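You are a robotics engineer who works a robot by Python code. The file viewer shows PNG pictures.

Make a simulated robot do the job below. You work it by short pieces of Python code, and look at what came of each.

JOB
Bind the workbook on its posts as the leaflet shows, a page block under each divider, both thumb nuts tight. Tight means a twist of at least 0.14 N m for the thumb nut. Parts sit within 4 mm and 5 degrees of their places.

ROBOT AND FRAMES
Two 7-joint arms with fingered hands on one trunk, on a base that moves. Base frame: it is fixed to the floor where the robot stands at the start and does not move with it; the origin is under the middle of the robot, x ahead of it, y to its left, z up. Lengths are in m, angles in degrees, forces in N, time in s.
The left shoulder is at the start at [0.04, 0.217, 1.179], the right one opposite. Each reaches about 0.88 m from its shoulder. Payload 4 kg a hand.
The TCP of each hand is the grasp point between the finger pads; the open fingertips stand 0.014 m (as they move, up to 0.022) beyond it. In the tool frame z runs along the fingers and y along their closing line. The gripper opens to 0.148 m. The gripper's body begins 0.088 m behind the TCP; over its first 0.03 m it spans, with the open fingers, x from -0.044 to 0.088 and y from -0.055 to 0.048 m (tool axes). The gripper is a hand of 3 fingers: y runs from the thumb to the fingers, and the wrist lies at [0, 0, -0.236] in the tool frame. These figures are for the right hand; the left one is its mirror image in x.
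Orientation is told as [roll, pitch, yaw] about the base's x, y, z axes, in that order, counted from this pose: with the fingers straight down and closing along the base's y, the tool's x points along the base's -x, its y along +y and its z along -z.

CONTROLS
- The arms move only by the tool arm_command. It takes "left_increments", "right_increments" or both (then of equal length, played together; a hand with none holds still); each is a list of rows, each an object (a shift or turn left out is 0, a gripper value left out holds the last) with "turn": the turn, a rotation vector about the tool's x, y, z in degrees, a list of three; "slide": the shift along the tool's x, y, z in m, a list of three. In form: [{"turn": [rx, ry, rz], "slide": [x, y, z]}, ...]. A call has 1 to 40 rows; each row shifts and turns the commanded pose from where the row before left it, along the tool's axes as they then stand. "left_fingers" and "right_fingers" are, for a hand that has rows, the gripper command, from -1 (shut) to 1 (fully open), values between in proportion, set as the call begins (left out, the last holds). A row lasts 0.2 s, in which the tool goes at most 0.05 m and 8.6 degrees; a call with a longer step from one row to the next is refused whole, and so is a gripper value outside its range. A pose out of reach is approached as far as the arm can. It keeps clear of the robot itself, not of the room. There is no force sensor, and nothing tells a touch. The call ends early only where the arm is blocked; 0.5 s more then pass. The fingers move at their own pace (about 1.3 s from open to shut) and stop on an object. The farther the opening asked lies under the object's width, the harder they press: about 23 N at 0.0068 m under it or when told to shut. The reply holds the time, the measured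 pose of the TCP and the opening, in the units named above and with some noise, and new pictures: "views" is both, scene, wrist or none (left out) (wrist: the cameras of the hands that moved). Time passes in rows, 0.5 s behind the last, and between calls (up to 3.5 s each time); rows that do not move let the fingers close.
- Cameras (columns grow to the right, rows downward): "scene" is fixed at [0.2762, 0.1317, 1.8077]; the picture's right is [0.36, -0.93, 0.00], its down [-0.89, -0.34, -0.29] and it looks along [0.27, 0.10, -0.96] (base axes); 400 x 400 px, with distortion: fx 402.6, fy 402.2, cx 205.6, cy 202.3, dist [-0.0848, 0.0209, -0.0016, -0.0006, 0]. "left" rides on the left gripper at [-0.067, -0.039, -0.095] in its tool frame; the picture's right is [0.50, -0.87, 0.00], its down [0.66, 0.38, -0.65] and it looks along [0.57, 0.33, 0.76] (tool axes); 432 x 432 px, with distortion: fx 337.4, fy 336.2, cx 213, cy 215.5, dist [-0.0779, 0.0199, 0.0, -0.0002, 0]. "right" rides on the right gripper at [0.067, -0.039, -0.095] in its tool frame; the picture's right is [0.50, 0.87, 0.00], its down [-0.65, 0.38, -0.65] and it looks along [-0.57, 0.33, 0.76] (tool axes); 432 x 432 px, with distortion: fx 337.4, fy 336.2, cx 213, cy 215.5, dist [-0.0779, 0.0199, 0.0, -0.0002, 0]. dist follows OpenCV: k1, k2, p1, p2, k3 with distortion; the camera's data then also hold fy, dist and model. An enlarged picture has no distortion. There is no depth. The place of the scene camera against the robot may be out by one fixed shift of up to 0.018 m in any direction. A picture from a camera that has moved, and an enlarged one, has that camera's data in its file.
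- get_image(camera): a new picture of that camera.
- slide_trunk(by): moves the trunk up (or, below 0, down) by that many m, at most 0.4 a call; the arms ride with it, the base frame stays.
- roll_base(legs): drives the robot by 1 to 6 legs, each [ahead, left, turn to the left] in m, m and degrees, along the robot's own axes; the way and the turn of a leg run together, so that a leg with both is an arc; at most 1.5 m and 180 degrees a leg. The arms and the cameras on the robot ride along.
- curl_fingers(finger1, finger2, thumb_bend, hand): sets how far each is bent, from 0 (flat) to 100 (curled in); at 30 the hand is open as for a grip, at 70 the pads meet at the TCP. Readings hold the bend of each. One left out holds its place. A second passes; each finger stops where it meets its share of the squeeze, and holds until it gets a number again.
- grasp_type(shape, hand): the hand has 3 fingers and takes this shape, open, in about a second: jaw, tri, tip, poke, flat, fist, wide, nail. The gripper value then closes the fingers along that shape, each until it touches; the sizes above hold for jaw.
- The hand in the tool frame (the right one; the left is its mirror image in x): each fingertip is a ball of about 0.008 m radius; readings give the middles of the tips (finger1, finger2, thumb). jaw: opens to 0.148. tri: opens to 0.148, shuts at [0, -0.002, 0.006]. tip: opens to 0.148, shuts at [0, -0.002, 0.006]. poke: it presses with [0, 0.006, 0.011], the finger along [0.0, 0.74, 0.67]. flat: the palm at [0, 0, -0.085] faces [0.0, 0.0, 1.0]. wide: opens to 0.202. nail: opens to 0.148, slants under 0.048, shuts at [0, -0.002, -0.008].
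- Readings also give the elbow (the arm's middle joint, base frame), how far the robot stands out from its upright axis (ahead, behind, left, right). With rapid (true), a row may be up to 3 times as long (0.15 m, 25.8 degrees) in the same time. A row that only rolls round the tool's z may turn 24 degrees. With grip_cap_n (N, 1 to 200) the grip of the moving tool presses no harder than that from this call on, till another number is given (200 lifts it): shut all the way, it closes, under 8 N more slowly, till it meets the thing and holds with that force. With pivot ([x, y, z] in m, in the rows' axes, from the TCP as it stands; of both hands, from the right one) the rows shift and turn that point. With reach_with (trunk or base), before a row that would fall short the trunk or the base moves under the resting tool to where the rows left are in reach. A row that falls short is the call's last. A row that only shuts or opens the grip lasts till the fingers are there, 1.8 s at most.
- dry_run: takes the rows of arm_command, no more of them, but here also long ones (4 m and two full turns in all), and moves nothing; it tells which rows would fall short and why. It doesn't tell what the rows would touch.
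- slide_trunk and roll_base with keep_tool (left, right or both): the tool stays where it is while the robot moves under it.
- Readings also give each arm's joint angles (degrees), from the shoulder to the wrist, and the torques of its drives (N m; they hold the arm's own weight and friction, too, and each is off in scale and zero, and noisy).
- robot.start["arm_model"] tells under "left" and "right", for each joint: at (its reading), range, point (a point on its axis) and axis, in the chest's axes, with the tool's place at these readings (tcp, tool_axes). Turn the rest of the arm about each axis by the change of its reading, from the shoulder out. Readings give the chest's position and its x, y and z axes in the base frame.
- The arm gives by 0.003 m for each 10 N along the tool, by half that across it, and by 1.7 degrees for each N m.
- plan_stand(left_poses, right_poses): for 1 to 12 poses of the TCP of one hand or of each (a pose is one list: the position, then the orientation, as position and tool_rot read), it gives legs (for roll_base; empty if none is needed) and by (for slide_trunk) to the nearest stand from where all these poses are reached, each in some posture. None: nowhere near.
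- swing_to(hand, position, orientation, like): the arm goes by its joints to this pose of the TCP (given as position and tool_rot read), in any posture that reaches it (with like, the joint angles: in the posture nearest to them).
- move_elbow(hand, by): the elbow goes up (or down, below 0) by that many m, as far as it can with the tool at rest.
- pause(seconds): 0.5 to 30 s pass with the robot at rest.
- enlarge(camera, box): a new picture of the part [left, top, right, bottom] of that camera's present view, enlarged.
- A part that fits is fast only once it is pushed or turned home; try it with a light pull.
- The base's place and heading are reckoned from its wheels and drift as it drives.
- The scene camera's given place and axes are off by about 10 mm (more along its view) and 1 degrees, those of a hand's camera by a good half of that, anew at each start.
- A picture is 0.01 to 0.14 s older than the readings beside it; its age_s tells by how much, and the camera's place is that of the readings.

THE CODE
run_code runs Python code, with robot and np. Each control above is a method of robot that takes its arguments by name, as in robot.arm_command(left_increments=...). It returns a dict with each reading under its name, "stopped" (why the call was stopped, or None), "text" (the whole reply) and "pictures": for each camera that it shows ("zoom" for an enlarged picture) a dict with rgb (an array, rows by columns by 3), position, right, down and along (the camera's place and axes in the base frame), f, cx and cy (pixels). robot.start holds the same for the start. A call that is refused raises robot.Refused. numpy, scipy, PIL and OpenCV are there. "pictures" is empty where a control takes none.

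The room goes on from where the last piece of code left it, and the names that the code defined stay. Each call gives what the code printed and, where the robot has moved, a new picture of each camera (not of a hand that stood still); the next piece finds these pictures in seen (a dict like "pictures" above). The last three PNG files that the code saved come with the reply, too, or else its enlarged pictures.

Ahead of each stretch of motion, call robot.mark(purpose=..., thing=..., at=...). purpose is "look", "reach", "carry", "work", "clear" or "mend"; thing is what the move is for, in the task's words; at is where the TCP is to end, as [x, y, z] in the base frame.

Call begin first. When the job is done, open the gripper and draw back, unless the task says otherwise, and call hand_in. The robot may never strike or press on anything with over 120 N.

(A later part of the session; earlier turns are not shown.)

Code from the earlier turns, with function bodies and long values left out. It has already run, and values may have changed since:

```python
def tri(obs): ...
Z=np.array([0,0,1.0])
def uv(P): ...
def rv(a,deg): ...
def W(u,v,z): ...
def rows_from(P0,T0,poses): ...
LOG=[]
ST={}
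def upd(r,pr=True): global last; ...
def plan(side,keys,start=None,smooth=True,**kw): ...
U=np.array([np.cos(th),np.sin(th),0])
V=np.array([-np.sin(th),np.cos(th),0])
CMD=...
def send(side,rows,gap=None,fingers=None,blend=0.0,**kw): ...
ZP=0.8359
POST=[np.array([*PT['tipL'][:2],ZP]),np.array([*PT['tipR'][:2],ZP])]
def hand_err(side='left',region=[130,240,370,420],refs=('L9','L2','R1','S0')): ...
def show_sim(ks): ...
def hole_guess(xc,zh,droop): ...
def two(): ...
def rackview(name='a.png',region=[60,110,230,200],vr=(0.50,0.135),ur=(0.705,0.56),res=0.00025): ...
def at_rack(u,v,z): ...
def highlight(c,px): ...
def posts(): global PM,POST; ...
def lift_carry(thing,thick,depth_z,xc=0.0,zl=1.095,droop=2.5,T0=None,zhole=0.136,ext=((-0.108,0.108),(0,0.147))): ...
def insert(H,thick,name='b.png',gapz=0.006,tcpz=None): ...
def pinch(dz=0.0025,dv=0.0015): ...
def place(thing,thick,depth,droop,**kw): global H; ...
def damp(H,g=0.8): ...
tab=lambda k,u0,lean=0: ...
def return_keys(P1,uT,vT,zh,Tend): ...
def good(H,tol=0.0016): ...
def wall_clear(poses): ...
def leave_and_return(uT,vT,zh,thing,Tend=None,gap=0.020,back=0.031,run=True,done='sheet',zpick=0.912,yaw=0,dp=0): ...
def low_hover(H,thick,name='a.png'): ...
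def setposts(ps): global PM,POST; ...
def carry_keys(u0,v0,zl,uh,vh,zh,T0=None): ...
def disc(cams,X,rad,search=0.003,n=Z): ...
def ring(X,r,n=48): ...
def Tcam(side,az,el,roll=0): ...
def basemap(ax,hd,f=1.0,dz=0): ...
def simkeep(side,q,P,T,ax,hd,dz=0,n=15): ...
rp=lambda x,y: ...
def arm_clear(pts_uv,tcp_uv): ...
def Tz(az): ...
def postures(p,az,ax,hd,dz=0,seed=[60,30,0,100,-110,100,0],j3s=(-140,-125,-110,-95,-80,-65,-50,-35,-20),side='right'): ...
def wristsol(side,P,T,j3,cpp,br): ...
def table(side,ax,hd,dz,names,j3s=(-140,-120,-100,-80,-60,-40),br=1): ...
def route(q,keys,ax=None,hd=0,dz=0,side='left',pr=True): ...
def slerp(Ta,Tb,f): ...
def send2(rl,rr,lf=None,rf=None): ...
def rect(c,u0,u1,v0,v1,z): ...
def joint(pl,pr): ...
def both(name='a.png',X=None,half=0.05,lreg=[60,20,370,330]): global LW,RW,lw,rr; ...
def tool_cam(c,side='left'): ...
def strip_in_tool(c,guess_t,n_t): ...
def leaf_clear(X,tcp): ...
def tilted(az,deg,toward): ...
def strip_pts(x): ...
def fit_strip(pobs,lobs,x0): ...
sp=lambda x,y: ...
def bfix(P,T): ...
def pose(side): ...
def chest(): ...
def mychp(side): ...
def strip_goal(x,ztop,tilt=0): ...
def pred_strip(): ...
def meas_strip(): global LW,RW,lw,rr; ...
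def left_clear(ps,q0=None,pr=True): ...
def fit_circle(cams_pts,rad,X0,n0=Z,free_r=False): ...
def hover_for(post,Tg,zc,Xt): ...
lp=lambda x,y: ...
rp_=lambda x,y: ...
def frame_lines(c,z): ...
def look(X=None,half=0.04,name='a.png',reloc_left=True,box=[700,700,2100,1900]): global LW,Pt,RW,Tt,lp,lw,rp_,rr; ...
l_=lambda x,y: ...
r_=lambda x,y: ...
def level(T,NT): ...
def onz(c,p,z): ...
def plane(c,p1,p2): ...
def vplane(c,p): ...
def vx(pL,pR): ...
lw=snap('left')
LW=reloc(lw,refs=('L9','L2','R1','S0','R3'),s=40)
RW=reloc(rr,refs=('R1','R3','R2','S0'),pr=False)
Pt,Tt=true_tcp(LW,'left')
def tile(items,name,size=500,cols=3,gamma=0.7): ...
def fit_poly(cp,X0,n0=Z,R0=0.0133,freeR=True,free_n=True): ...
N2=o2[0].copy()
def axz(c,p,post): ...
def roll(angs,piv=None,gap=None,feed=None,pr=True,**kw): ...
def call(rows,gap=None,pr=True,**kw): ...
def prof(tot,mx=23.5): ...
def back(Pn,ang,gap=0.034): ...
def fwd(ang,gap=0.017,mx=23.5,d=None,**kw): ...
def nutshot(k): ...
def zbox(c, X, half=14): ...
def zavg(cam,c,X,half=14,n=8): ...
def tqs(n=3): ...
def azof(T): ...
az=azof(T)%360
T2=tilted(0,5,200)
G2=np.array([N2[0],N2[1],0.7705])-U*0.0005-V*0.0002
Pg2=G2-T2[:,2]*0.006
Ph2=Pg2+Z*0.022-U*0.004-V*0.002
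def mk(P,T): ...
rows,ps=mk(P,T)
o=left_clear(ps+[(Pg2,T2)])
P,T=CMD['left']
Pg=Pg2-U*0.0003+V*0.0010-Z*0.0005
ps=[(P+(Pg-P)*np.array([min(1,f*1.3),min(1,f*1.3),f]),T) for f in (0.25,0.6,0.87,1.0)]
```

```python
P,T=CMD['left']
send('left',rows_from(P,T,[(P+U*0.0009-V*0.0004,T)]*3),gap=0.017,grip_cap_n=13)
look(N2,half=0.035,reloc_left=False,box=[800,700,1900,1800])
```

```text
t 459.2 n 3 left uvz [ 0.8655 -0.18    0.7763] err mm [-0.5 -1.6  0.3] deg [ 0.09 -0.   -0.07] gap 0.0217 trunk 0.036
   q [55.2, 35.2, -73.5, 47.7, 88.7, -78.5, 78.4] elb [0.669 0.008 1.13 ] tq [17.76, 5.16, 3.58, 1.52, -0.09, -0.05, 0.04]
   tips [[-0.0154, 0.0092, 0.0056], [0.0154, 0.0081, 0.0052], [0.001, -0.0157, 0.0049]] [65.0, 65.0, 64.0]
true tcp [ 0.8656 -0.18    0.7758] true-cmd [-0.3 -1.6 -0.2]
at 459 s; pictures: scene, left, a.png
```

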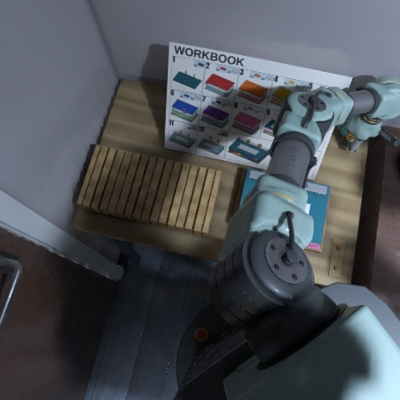

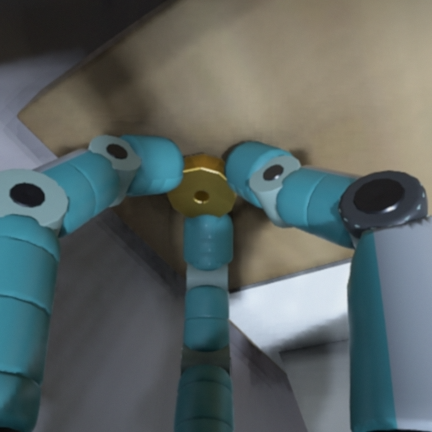

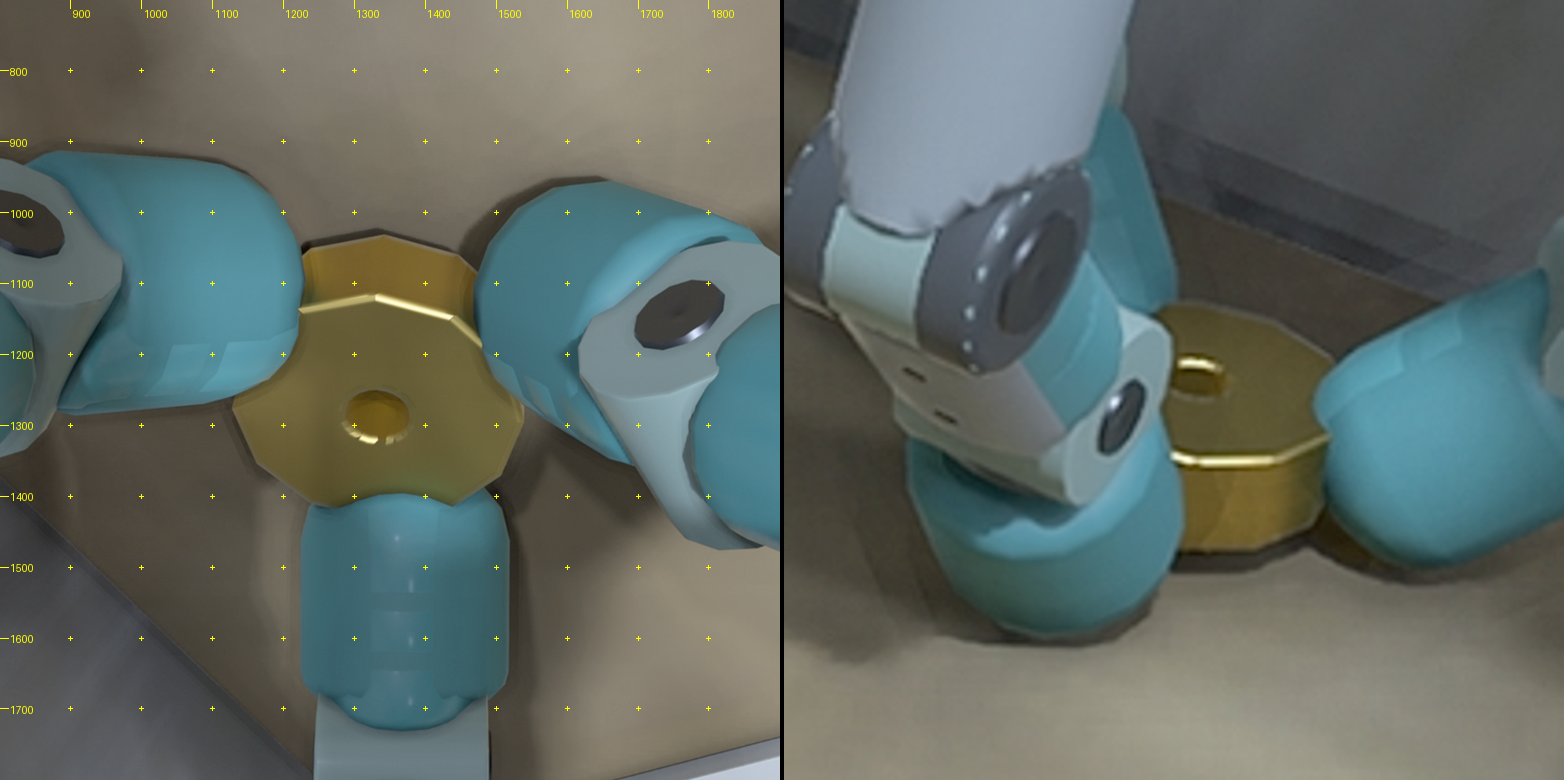

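```python
P,T=CMD['left']
robot.mark(purpose='carry',thing='thumb nut',at=[float(POST[1][0]),float(POST[1][1]),0.85])
ps=[(P+Z*0.003,T),(P+Z*0.010-U*0.002-V*0.001,T),(P+Z*0.020-U*0.008-V*0.004,T),(P+Z*0.028-U*0.016-V*0.007,T)]
send('left',rows_from(P,T,ps))
look(N2+Z*0.028-U*0.016-V*0.007,half=0.03,reloc_left=False,box=[950,850,1750,1650])
```

```text
t 460.5 n 4 left uvz [ 0.8496 -0.1862  0.8049] err mm [-0.3 -0.9  0.9] deg [ 0.09 -0.   -0.07] gap 0.0217 trunk 0.036
   q [56.4, 39.1, -74.3, 59.4, 89.6, -84.0, 87.9] elb [0.674 0.03  1.139] tq [18.49, 4.99, 4.57, 1.42, -0.01, -0.06, 0.0]
   tips [[-0.0154, 0.0092, 0.0056], [0.0154, 0.0081, 0.0052], [0.001, -0.0157, 0.0049]] [65.0, 65.0, 64.0]
true tcp [ 0.85   -0.1859  0.8049] true-cmd [ 0.1 -0.5  0.9]
at 461 s; pictures: scene, left, a.png
```

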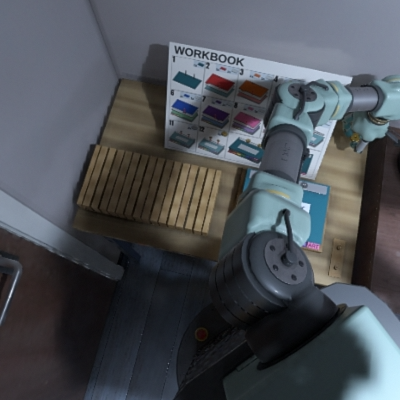

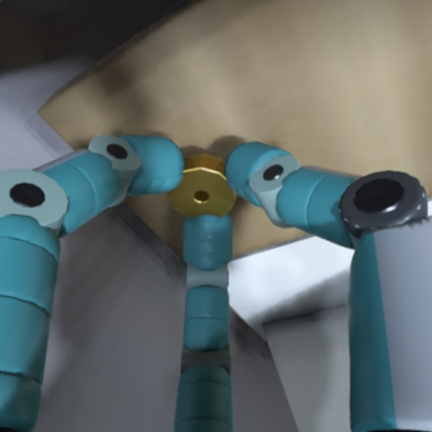

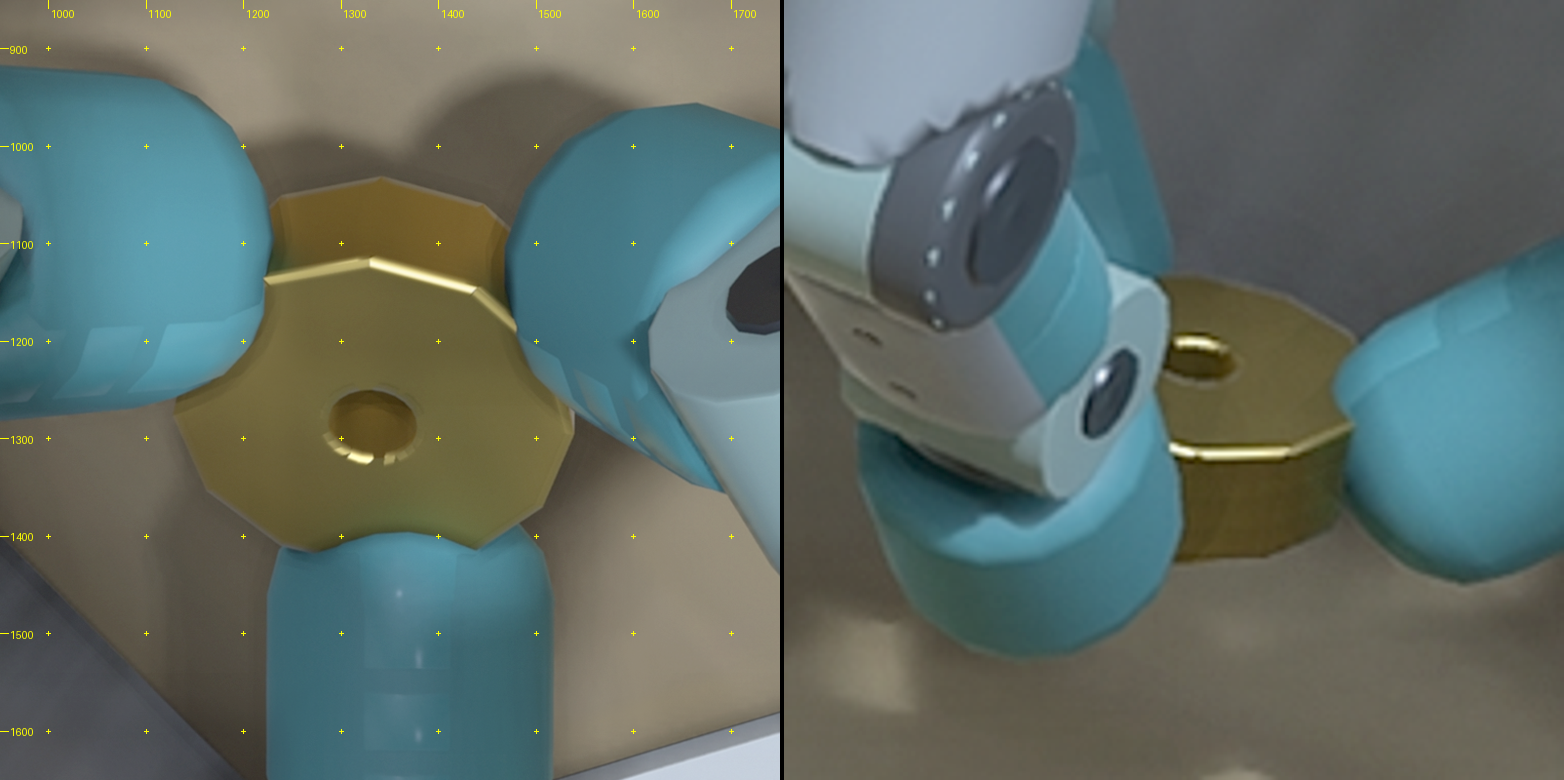

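```python
vL=[lp(*p) for p in [(265,281),(371,261),(475,289),(574,429),(542,507),(475,548),(281,548),(207,489),(175,412)]]
vR=[rp_(*p) for p in [(1200,455),(1289,453),(1353,426),(1289,296),(1205,277)]]
C,n,ph,R=fit_poly([(LW,vL)],Pt,R0=0.01285,freeR=False); print('tool',Tt.T@(C-Pt),Tt.T@n)
C_,n_,ph,R=fit_poly([(LW,vL),(RW,vR)],Pt,R0=0.01285,freeR=False); print('tool',Tt.T@(C_-Pt),Tt.T@n_)
print('vertical in tool',Tt.T@Z)
tc=tool_cam(lw); d=tc.ray(*lp(372,426))
for zz in (0.001,0.002,0.003): print(tc.pos+d*(zz-tc.pos[2])/d[2])
mp=tile([(RW,POST[1]-Z*0.008,0.014,1)],'a.png',size=700,gamma=0.6)
```

```text
C [ 0.8517 -0.1875  0.8032] n [-0.0127  0.0039  0.9999] phase 29.4 R 12.85 rms 0.14
tool [-0.0016  0.0015  0.0018] [ 0.0347  0.0701 -0.9969]
C [ 0.852  -0.187   0.8026] n [-0.0228 -0.0027  0.9997] phase 29.3 R 12.85 rms 0.16
tool [-0.0012  0.0018  0.0024] [ 0.0281  0.06   -0.9978]
vertical in tool [ 0.0308  0.0827 -0.9961]
[-0.002   0.0014  0.001 ]
[-0.0014  0.0018  0.002 ]
[-0.0008  0.0022  0.003 ]
at 461 s; pictures: a.png
```

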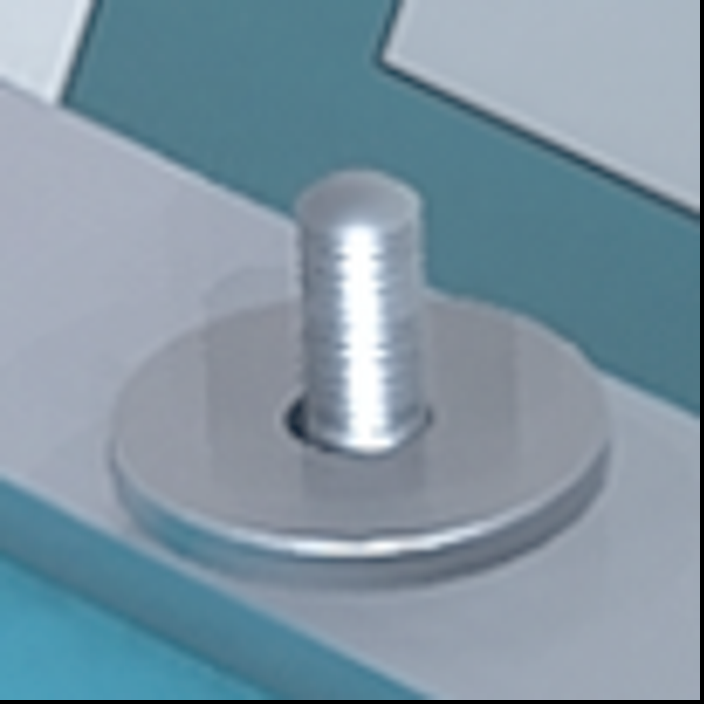

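```python
Xp=onz(RW,mp[0](359,170),0.8358); print('post tip now',uv(Xp), 'was',uv(POST[1]), 'lat', axz(RW,mp[0](362,300),POST[1]))
POST1=Xp.copy(); POST1[2]=ZP
NX=np.array([-0.0013,0.0018,0.0022]); NN=np.array([0.031,0.070,-0.997]); NN/=np.linalg.norm(NN)
Tg=level(Tz(10),NN)
P,T=CMD['left']
Ph=hover_for(POST1,Tg,ZP+0.0185,NX)+U*0.0006+V*0.0008
keys=[(W(0.815,-0.194,0.83),T),(W(0.745,-0.19,0.858),slerp(T,Tg,0.3)),(W(0.693,-0.135,0.868),slerp(T,Tg,0.7)),(Ph+Z*0.011-V*0.011+U*0.002,Tg),(Ph,Tg)]
rows,ps=plan('left',keys,start=(P,T),vmax=0.03,ramp=2.5)
left_clear(ps); print(len(rows)); print(np.array([uv(p) for p,_ in ps]).round(4))
robot.mark(purpose='carry',thing='thumb nut',at=Ph.tolist())
send('left',rows)
look(POST1+Z*0.008,half=0.03,box=[950,850,1750,1650])
```

```text
post tip now [ 0.6733 -0.0681  0.8358] was [ 0.6727 -0.0674  0.8359] lat (np.float64(0.8298886300509654), np.float64(0.0008818355412288742))
  leaf 0.042 cam-leaf 0.135 lamp 0.052 right hand 0.168 wall 0.035 j4 61.0 119.0 end q [ 50.  66. -82. 119.  85. -91. 137.]
12
[[ 0.8458 -0.187   0.8077]
 [ 0.8329 -0.1913  0.8182]
 [ 0.8087 -0.194   0.8333]
 [ 0.7826 -0.1931  0.8453]
 [ 0.7556 -0.1912  0.855 ]
 [ 0.7295 -0.1829  0.8618]
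 [ 0.71   -0.1624  0.8659]
 [ 0.6947 -0.1382  0.868 ]
 [ 0.6834 -0.1118  0.8679]
 [ 0.6753 -0.0842  0.8677]
 [ 0.6723 -0.0698  0.8612]
 [ 0.6718 -0.0665  0.8565]]
t 464.2 n 12 left uvz [ 0.6706 -0.0681  0.8588] err mm [-1.2 -1.7  2.3] deg [-0.13  0.3  -0.25] gap 0.0215 trunk 0.036
   q [51.1, 65.6, -83.5, 119.1, 84.8, -90.4, 136.6] elb [0.664 0.191 1.192] tq [10.83, 5.88, 4.84, 2.21, -0.08, -0.06, 0.01]
   tips [[-0.0169, 0.0081, 0.0054], [0.0154, 0.0081, 0.0052], [0.0, -0.0166, 0.0048]] [65.0, 66.0, 64.0]
left reloc 29 inl 28 med px 0.34 shift uvz mm [-0.8  0.6 -0.3] deg [ 0.09 -0.05  0.07]
true tcp [ 0.6701 -0.0673  0.8575] true-cmd [-1.6 -0.8  1. ]
at 464 s; pictures: scene, left, a.png
```

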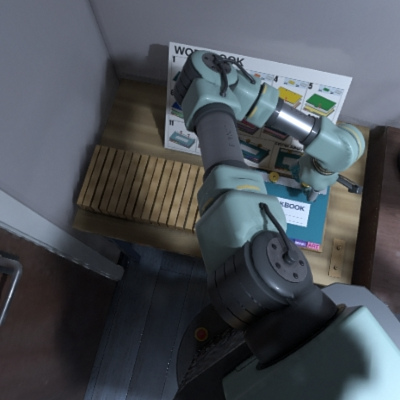

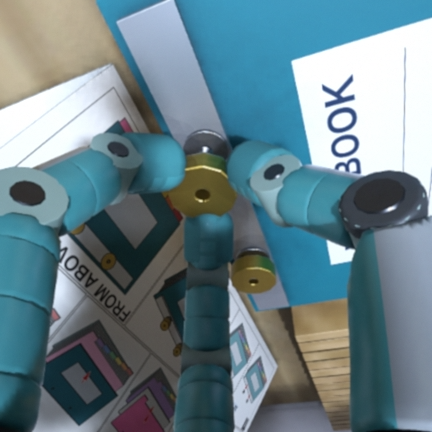

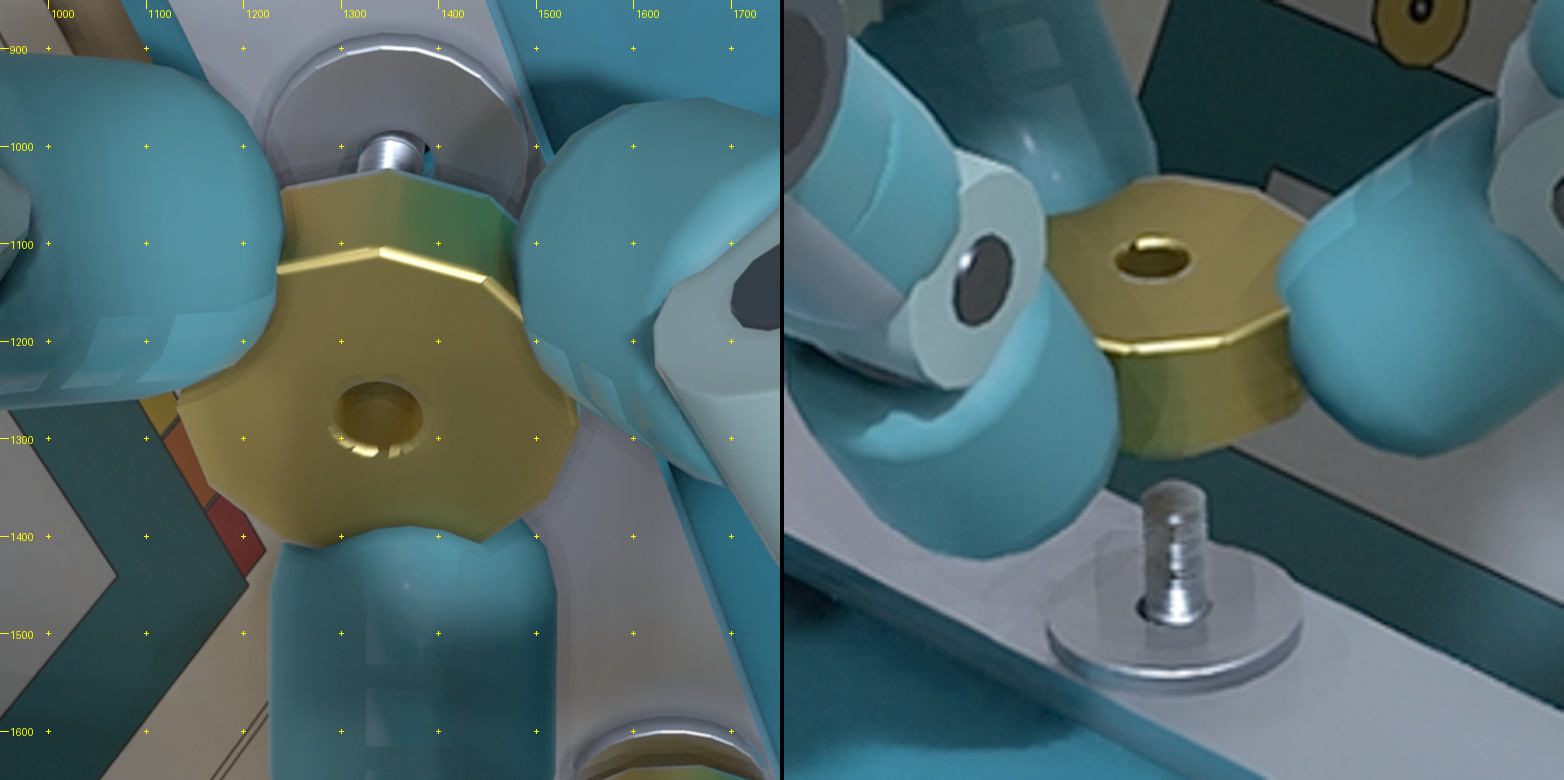

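```python
Xh,res=tri([(LW,lp(379,418)),(RW,rp_(1153,259))]); print('hole',uv(Xh),res,'- post',(uv(Xh-POST1)*1e3).round(2),'tool',Tt.T@(Xh-Pt))
vL=[lp(*p) for p in [(278,270),(381,250),(486,279),(578,423),(546,500),(482,542),(210,481),(178,405)]]
vR=[rp_(*p) for p in [(1129,349),(1224,341),(1157,175),(1242,185)]]
C,n,ph,R=fit_poly([(LW,vL),(RW,vR)],Xh,R0=0.01285,freeR=False); print((uv(C-POST1)*1e3).round(2))
C,n2,ph,R=fit_poly([(LW,vL)],Xh,R0=0.01285,freeR=False)
for c,p in ((LW,lp(392,160)),(RW,rp_(1174,510)),(RW,rp_(1177,600))):
    n_,dd=vplane(c,p); print('lateral: post model',round((POST1@n_-dd)*1e3,2),'nut',round((Xh@n_-dd)*1e3,2),uv(n_))
rimL=[lp(*p) for p in [(268,140),(283,105),(320,66),(352,53),(392,47),(437,52),(475,72),(506,100),(526,140)]]
rimR=[rp_(*p) for p in [(1047,622),(1062,645),(1110,668),(1170,673),(1232,666),(1285,640),(1303,606),(1290,578),(1250,551)]]
Cw_,nw_,res=fit_circle([(LW,rimL,0.01),(RW,rimR,0.01)],None,POST1-Z*0.011); print('washer',uv(Cw_),uv(nw_),np.round(res,2))
```

```text
hole [ 0.6716 -0.0689  0.8557] [np.float64(4.9260995062163634e-05), np.float64(4.926099506229297e-05)] - post [-1.75 -0.72 19.79] tool [-0.0019  0.001   0.0018]
C [ 0.6715 -0.0687  0.8554] n [-0.0267 -0.0227  0.9994] phase 8.9 R 12.85 rms 0.30
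[-1.79 -0.52 19.54]
C [ 0.6715 -0.0688  0.8554] n [-0.0131  0.0016  0.9999] phase 8.3 R 12.85 rms 0.17
lateral: post model 0.15 nut -1.09 [ 0.8927 -0.4507  0.    ]
lateral: post model 0.01 nut -0.77 [ 0.727  -0.6866  0.    ]
lateral: post model 0.09 nut -0.69 [ 0.7271 -0.6865  0.    ]
washer [ 0.6728 -0.0678  0.8249] [-0.0038 -0.0276  0.9996] [-0.06 -0.21 -0.04 -0.09 -0.04  0.12 -0.02  0.02  0.   -0.21  0.03  0.07 -0.24  0.03  0.22  0.24  0.01 -0.  ]
at 464 s; pictures: none, as the robot has not moved
```

```python
NX=Tt.T@(Xh-Pt); nn=W(-0.019,-0.008,1.0); nn/=np.linalg.norm(nn); NN=Tt.T@nn
P,T=CMD['left']; Tn=level(T,NN); Xn=P+T@NX+U*0.0016+V*0.0007-Z*0.0042; Pn=Xn-Tn@NX
send('left',rows_from(P,T,[(P+(Pn-P)*0.6,slerp(T,Tn,0.6)),(Pn,Tn)]))
look(POST1+Z*0.008,half=0.03,box=[950,850,1750,1650])
print('pred',(uv(Pt+Tt@NX-POST1)*1e3).round(2))
```

```text
t 465.2 n 2 left uvz [ 0.672  -0.0689  0.8527] err mm [-1.4 -3.2  0.4] deg [-0.39  0.01 -0.12] gap 0.0216 trunk 0.036
   q [50.4, 65.8, -83.0, 117.6, 84.9, -88.0, 134.0] elb [0.662 0.194 1.191] tq [10.22, 6.93, 4.82, 2.24, -0.18, 0.13, -0.04]
   tips [[-0.0165, 0.008, 0.0044], [0.0151, 0.0069, 0.0048], [0.0, -0.0166, 0.0048]] [65.0, 66.0, 64.0]
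left reloc 28 inl 27 med px 0.48 shift uvz mm [-0.6  0.8  0.4] deg [ 0.02 -0.07  0.01]
true tcp [ 0.6719 -0.0674  0.853 ] true-cmd [-1.6 -1.6  0.6]
pred [-0.05 -0.85 15.22]
at 465 s; pictures: scene, left, a.png
```

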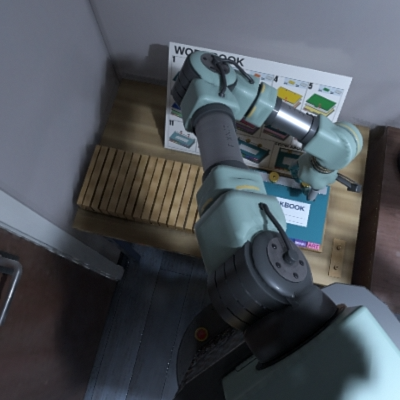

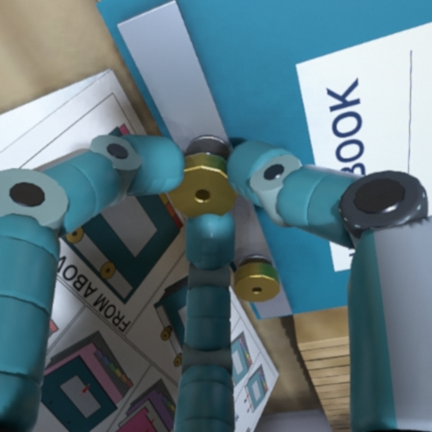

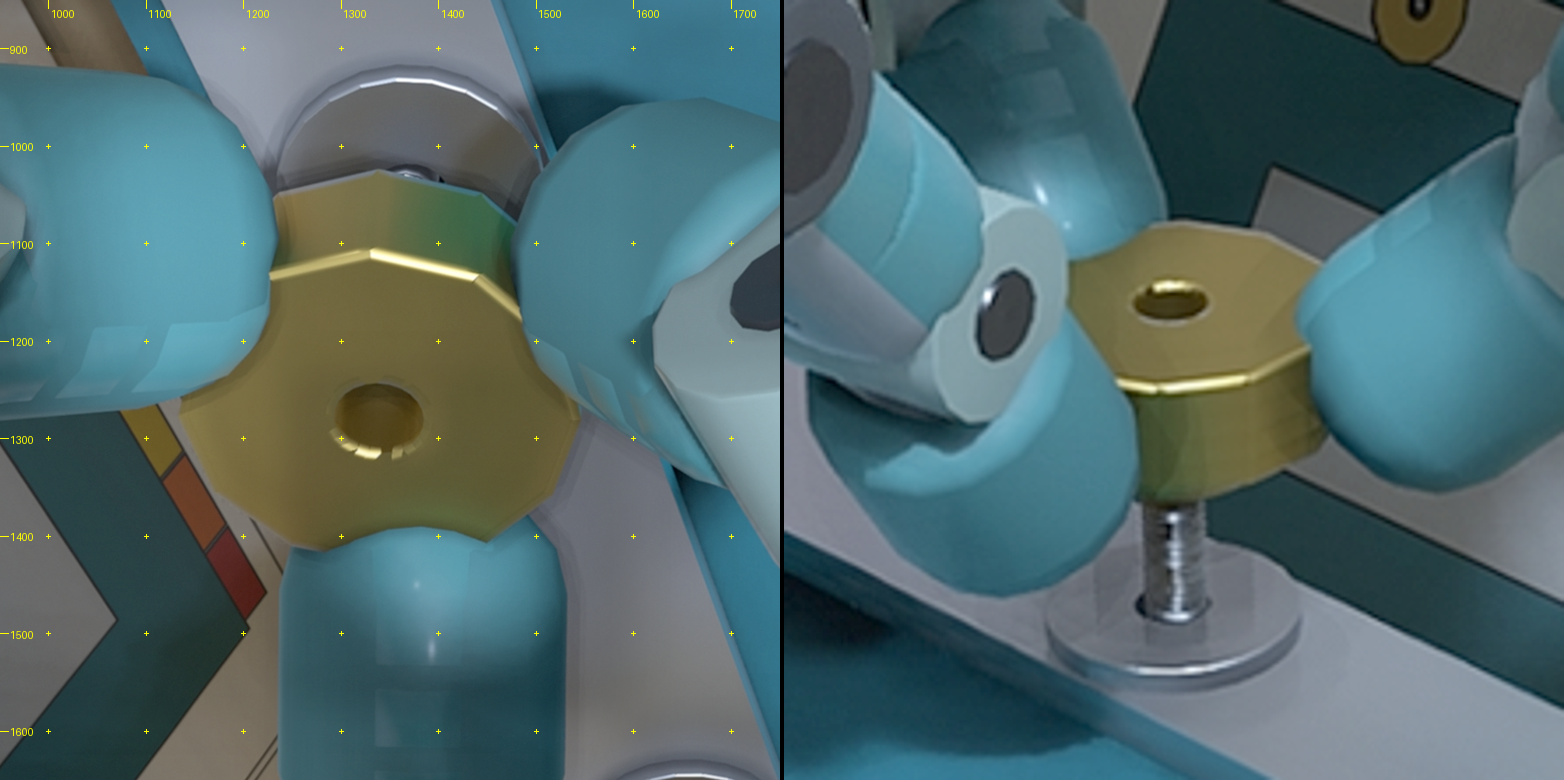

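```python
Xh,res=tri([(LW,lp(379,420)),(RW,rp_(1171,302))]); e=Xh-POST1; print('hole',uv(Xh),res,'- post',(uv(e)*1e3).round(2),'tool',Tt.T@(Xh-Pt))
NX=Tt.T@(Xh-Pt)
d=-e*np.array([1,1,0]); d=d*min(1,0.001/np.linalg.norm(d)); print(uv(d))
P,T=CMD['left']; dz=(Xh[2]-0.8435)
ks=[0.0008,0.0025,0.005,0.007,dz+0.0005]
send('left',rows_from(P,T,[(P+d-Z*k,T) for k in ks]))
look(POST1+Z*0.003,half=0.03,box=[950,850,1750,1650])
print('pred',(uv(Pt+Tt@NX-POST1)*1e3).round(2))
```

```text
hole [ 0.6733 -0.0688  0.8512] [np.float64(4.10926197033333e-06), np.float64(4.109261969984769e-06)] - post [-0.02 -0.68 15.27] tool [-0.0017  0.0011  0.0018]
[ 0.      0.0007 -0.    ]
t 466.5 n 5 left uvz [ 0.6732 -0.0662  0.8455] err mm [-0.3 -1.1  1.3] deg [-0.39  0.01 -0.22] gap 0.0216 trunk 0.036
   q [49.5, 65.5, -83.1, 116.7, 83.7, -86.9, 133.2] elb [0.661 0.192 1.186] tq [9.71, 7.74, 4.84, 1.62, -0.27, -0.17, -0.09]
   tips [[-0.0165, 0.008, 0.0044], [0.0151, 0.0069, 0.0048], [0.0, -0.0166, 0.0048]] [65.0, 66.0, 64.0]
left reloc 25 inl 25 med px 0.35 shift uvz mm [-0.9  0.5 -0.2] deg [ 0.05 -0.04 -0.01]
true tcp [ 0.6719 -0.0666  0.8451] true-cmd [-1.5 -1.5  1. ]
pred [0.06 0.06 7.46]
at 466 s; pictures: scene, left, a.png
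```

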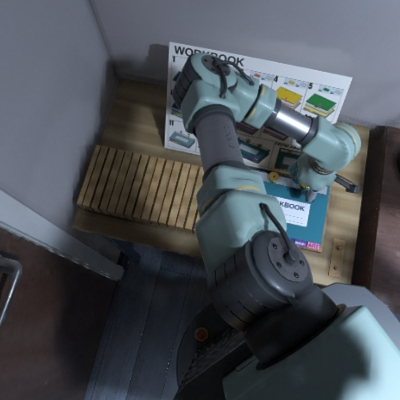

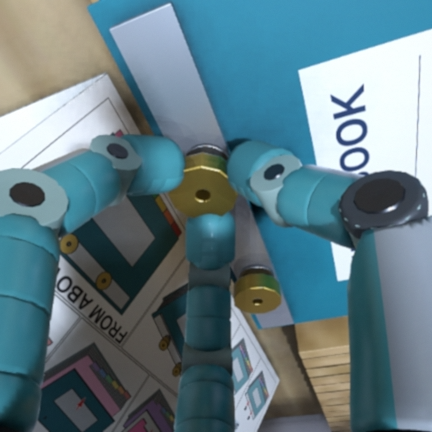

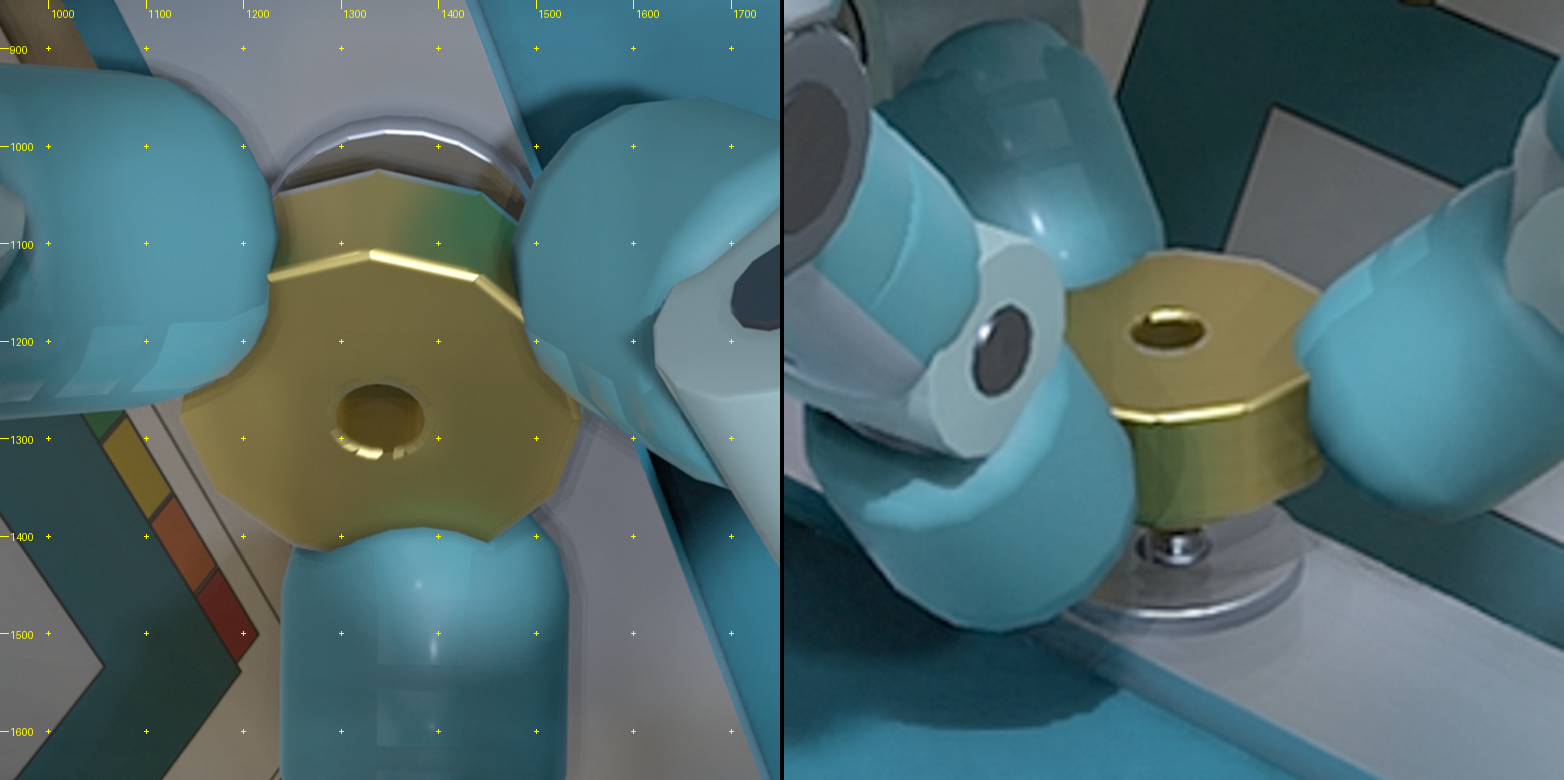

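```python
print(axz(RW,rp_(1168,331),POST1))
P,T=CMD['left']; Xc=P+T@NX
a=np.cumsum(prof(292,8.4)); ps=[(P-Z*0.0007,T)]
for x in a:
    R_=rv(Z,-x); Tn=R_@T; ps.append((Xc-Z*(0.0009+0.0003*x/292)-Tn@NX,Tn))
o=left_clear(ps); print(len(ps))
robot.mark(purpose='work',thing='thumb nut',at=ps[-1][0].tolist())
send('left',rows_from(P,T,ps))
look(POST1+Z*0.003,half=0.03,box=[950,850,1750,1650])
```

```text
(np.float64(0.8434569113546204), np.float64(4.198064441235634e-06))
  leaf 0.074 cam-leaf 0.025 lamp 0.182 right hand 0.193 wall 0.128 j4 112.0 117.0 end q [  55.   65.  -89.  113.   89.  -84. -162.]
37
t 474.4 n 37 left uvz [ 0.672  -0.0687  0.8448] err mm [-1.  -1.4  1.8] deg [-0.12  0.25 -0.42] gap 0.0213 trunk 0.036
   q [54.9, 64.4, -89.1, 113.3, 88.2, -84.3, -162.0] elb [0.67  0.182 1.198] tq [10.5, 5.25, 4.43, 2.13, 0.41, 0.09, -0.12]
   tips [[-0.0166, 0.0086, 0.0048], [0.015, 0.0077, 0.0051], [0.0002, -0.016, 0.0053]] [64.0, 66.0, 65.0]
left reloc 4 inl 4 med px 0.22 shift uvz mm [-2.1 -0.7 -0.1] deg [ 0.11 -0.27  0.11]
true tcp [ 0.671  -0.0697  0.8445] true-cmd [-2.  -2.4  1.6]
at 474 s; pictures: scene, left, a.png
```

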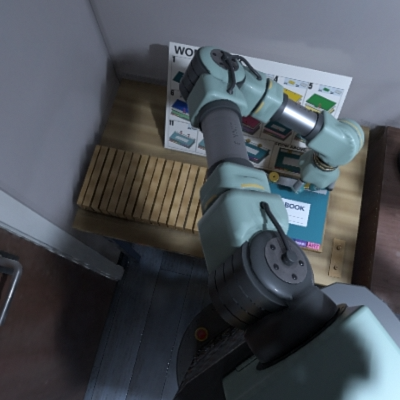

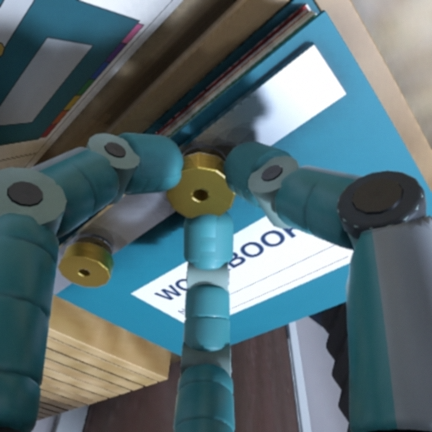

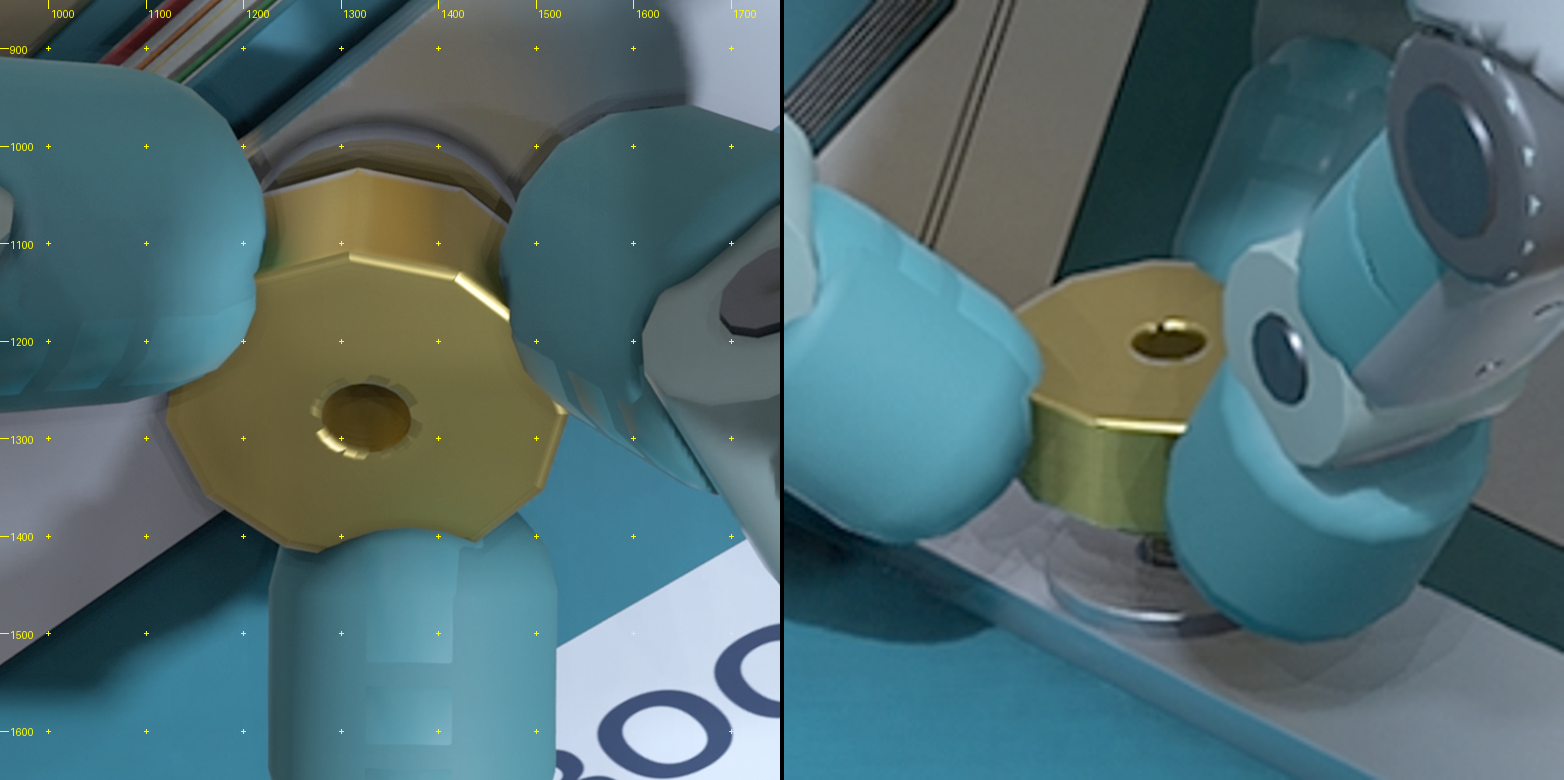

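```python
Xh,res=tri([(LW,lp(366,418)),(RW,rp_(1170,341))]); print('hole',uv(Xh),res,axz(RW,rp_(1170,341),POST1))
vL=[lp(*p) for p in [(349,256),(457,277),(565,413),(541,491),(475,541),(208,497),(167,422)]]
C,n,ph,R=fit_poly([(LW,vL)],Xh,R0=0.01285,freeR=False,free_n=False)
P,T=CMD['left']; az=azof(T); print('az',az)
# digits at az+60.. must face the flats at ph+15
azb=az+330; azb+=((ph+15-azb+15)%30)-15
if azb-az>332: azb-=30
ang=azb-az; print('back',ang)
zt=0.8427; PA=POST1+U*0.0014+V*0.0014
Pn=np.array([PA[0],PA[1],zt+0.0004]); T1=Tz(az+12)
rows=[{'turn':[0,0,0],'slide':[0,0,0]}]+rows_from(P,T,[(P+(Pn-P)*0.5,slerp(T,T1,0.45)),(Pn,T1)])+[{'turn':[0,0,float(x)],'slide':[0,0,0]} for x in prof(-(ang-12))]
robot.mark(purpose='work',thing='thumb nut',at=Pn.tolist())
call(rows,gap=0.035)
look(POST1+Z*0.003,half=0.03,box=[950,850,1750,1650])
```

```text
hole [ 0.6735 -0.0683  0.8428] [np.float64(0.00010955539076541179), np.float64(0.000109555390765369)] (np.float64(0.8428780207744304), np.float64(0.00015408090817266396))
C [ 0.6731 -0.0679  0.8421] n [0. 0. 1.] phase 21.0 R 12.85 rms 0.08
az 77.94915910249343
back 318.0875981733949
t 479.4 cmd [ 0.6747 -0.0667  0.8431] err [ 1.2 -2.1  0.6] [-0.2  0.2 -0.1] gap 0.0366 q [47.8, 66.0, -80.7, 114.4, 85.7, -83.7, 154.2] tq [10.94, 7.06, 5.31, 2.51, 0.11, -0.07, 0.03] 
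    tips [[-0.0219, 0.0125, 0.0062], [0.0223, 0.013, 0.0058], [-0.0002, -0.0251, 0.0055]]
left reloc 23 inl 23 med px 0.56 shift uvz mm [-2.1  0.1 -0.4] deg [0.05 0.01 0.04]
true tcp [ 0.6734 -0.0682  0.8438] true-cmd [-1.3 -1.5  0.7]
at 479 s; pictures: scene, left, a.png
```

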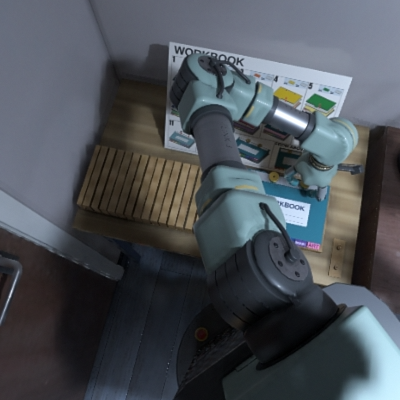

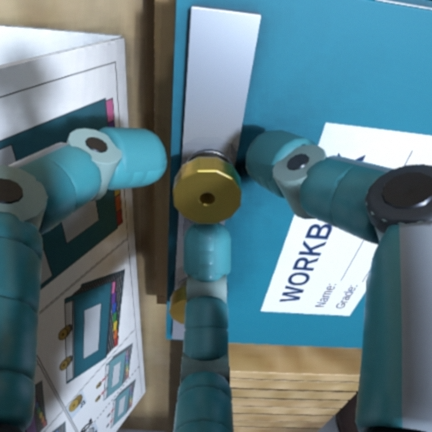

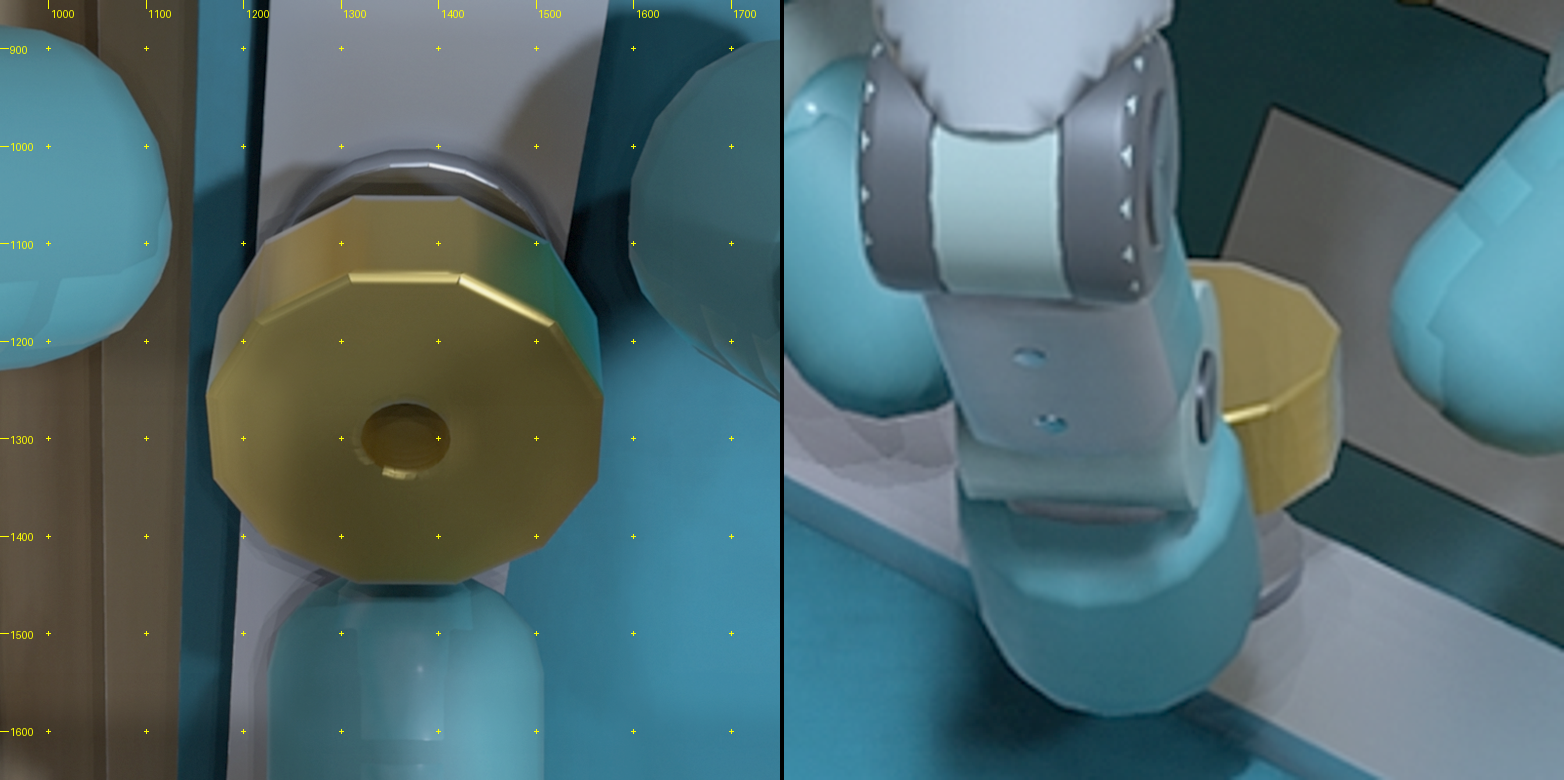

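```python
shots=[]; tot=292
fwd(319,grip_cap_n=14); tot+=319; zt-=319/360*0.0008; nutshot(0)
for i in range(2):
    if last['stopped'] or abs(ST['left_joint torques'][6])>0.17: break
    back(np.array([PA[0],PA[1],zt+0.0004]),330,gap=0.035)
    fwd(330); zt-=330/360*0.0008; tot+=330; nutshot(0)
look(POST1+Z*0.003,half=0.03,box=[950,850,1750,1650])
mp=tile([(c,POST1+Z*0.003,0.022,1) for c in shots],'b.png'); print(zt,tot)
```

```text
t 484.0 cmd [ 0.6747 -0.0667  0.8431] err [ 1.4 -1.9  0.4] [0.1 0.2 0.1] gap 0.0244 q [53.3, 66.2, -87.6, 114.8, 85.3, -81.2, -163.9] tq [12.01, 5.74, 5.67, 3.24, 0.43, 0.35, -0.07] 
    tips [[-0.0159, 0.0096, 0.0049], [0.0156, 0.009, 0.0054], [0.0005, -0.0178, 0.0051]]
t 488.8 cmd [ 0.6747 -0.0667  0.8424] err [ 1.1 -2.5  1.6] [-0.1  0.4 -0.1] gap 0.0343 q [49.4, 66.2, -82.4, 114.8, 86.0, -83.4, 165.7] tq [9.91, 7.52, 5.12, 1.73, 0.04, 0.13, 0.04] 
    tips [[-0.0212, 0.0113, 0.006], [0.0217, 0.0136, 0.0055], [0.0002, -0.0254, 0.0058]]
t 493.4 cmd [ 0.6747 -0.0667  0.8424] err [ 1.1 -1.7 -0.3] [ 0.   0.  -0.1] gap 0.0218 q [53.7, 66.1, -88.5, 114.6, 84.7, -80.5, -164.0] tq [10.96, 6.67, 4.81, 3.8, 0.57, 0.17, -0.07] 
    tips [[-0.0143, 0.009, 0.0054], [0.0158, 0.0095, 0.0047], [0.0001, -0.0172, 0.0049]]
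t 498.2 cmd [ 0.6747 -0.0667  0.8417] err [-0.4 -3.   2.1] [ 0.1 -0.1 -0. ] gap 0.0363 q [47.4, 65.9, -80.3, 114.7, 85.4, -84.3, 165.9] tq [10.47, 7.7, 5.1, 2.34, -0.15, 0.01, 0.0] 
    tips [[-0.0217, 0.0127, 0.0062], [0.0224, 0.0128, 0.0059], [-0.0003, -0.0258, 0.0055]]
t 502.9 cmd [ 0.6747 -0.0667  0.8417] err [ 0.1 -1.7  1.2] [ 0.2 -0.1 -0.2] gap 0.0241 q [53.1, 66.0, -87.7, 114.6, 84.9, -81.3, -163.9] tq [12.58, 4.74, 6.07, 2.67, -0.21, 0.46, -0.08] 
    tips [[-0.015, 0.0094, 0.0052], [0.016, 0.0089, 0.0046], [-0.0006, -0.0172, 0.0048]]
reloc: too few points
true tcp [ 0.6747 -0.0682  0.8424] true-cmd [-0.  -1.5  0.8]
0.8405244444444444 1271
at 503 s; pictures: scene, left, a.png, b.png
```

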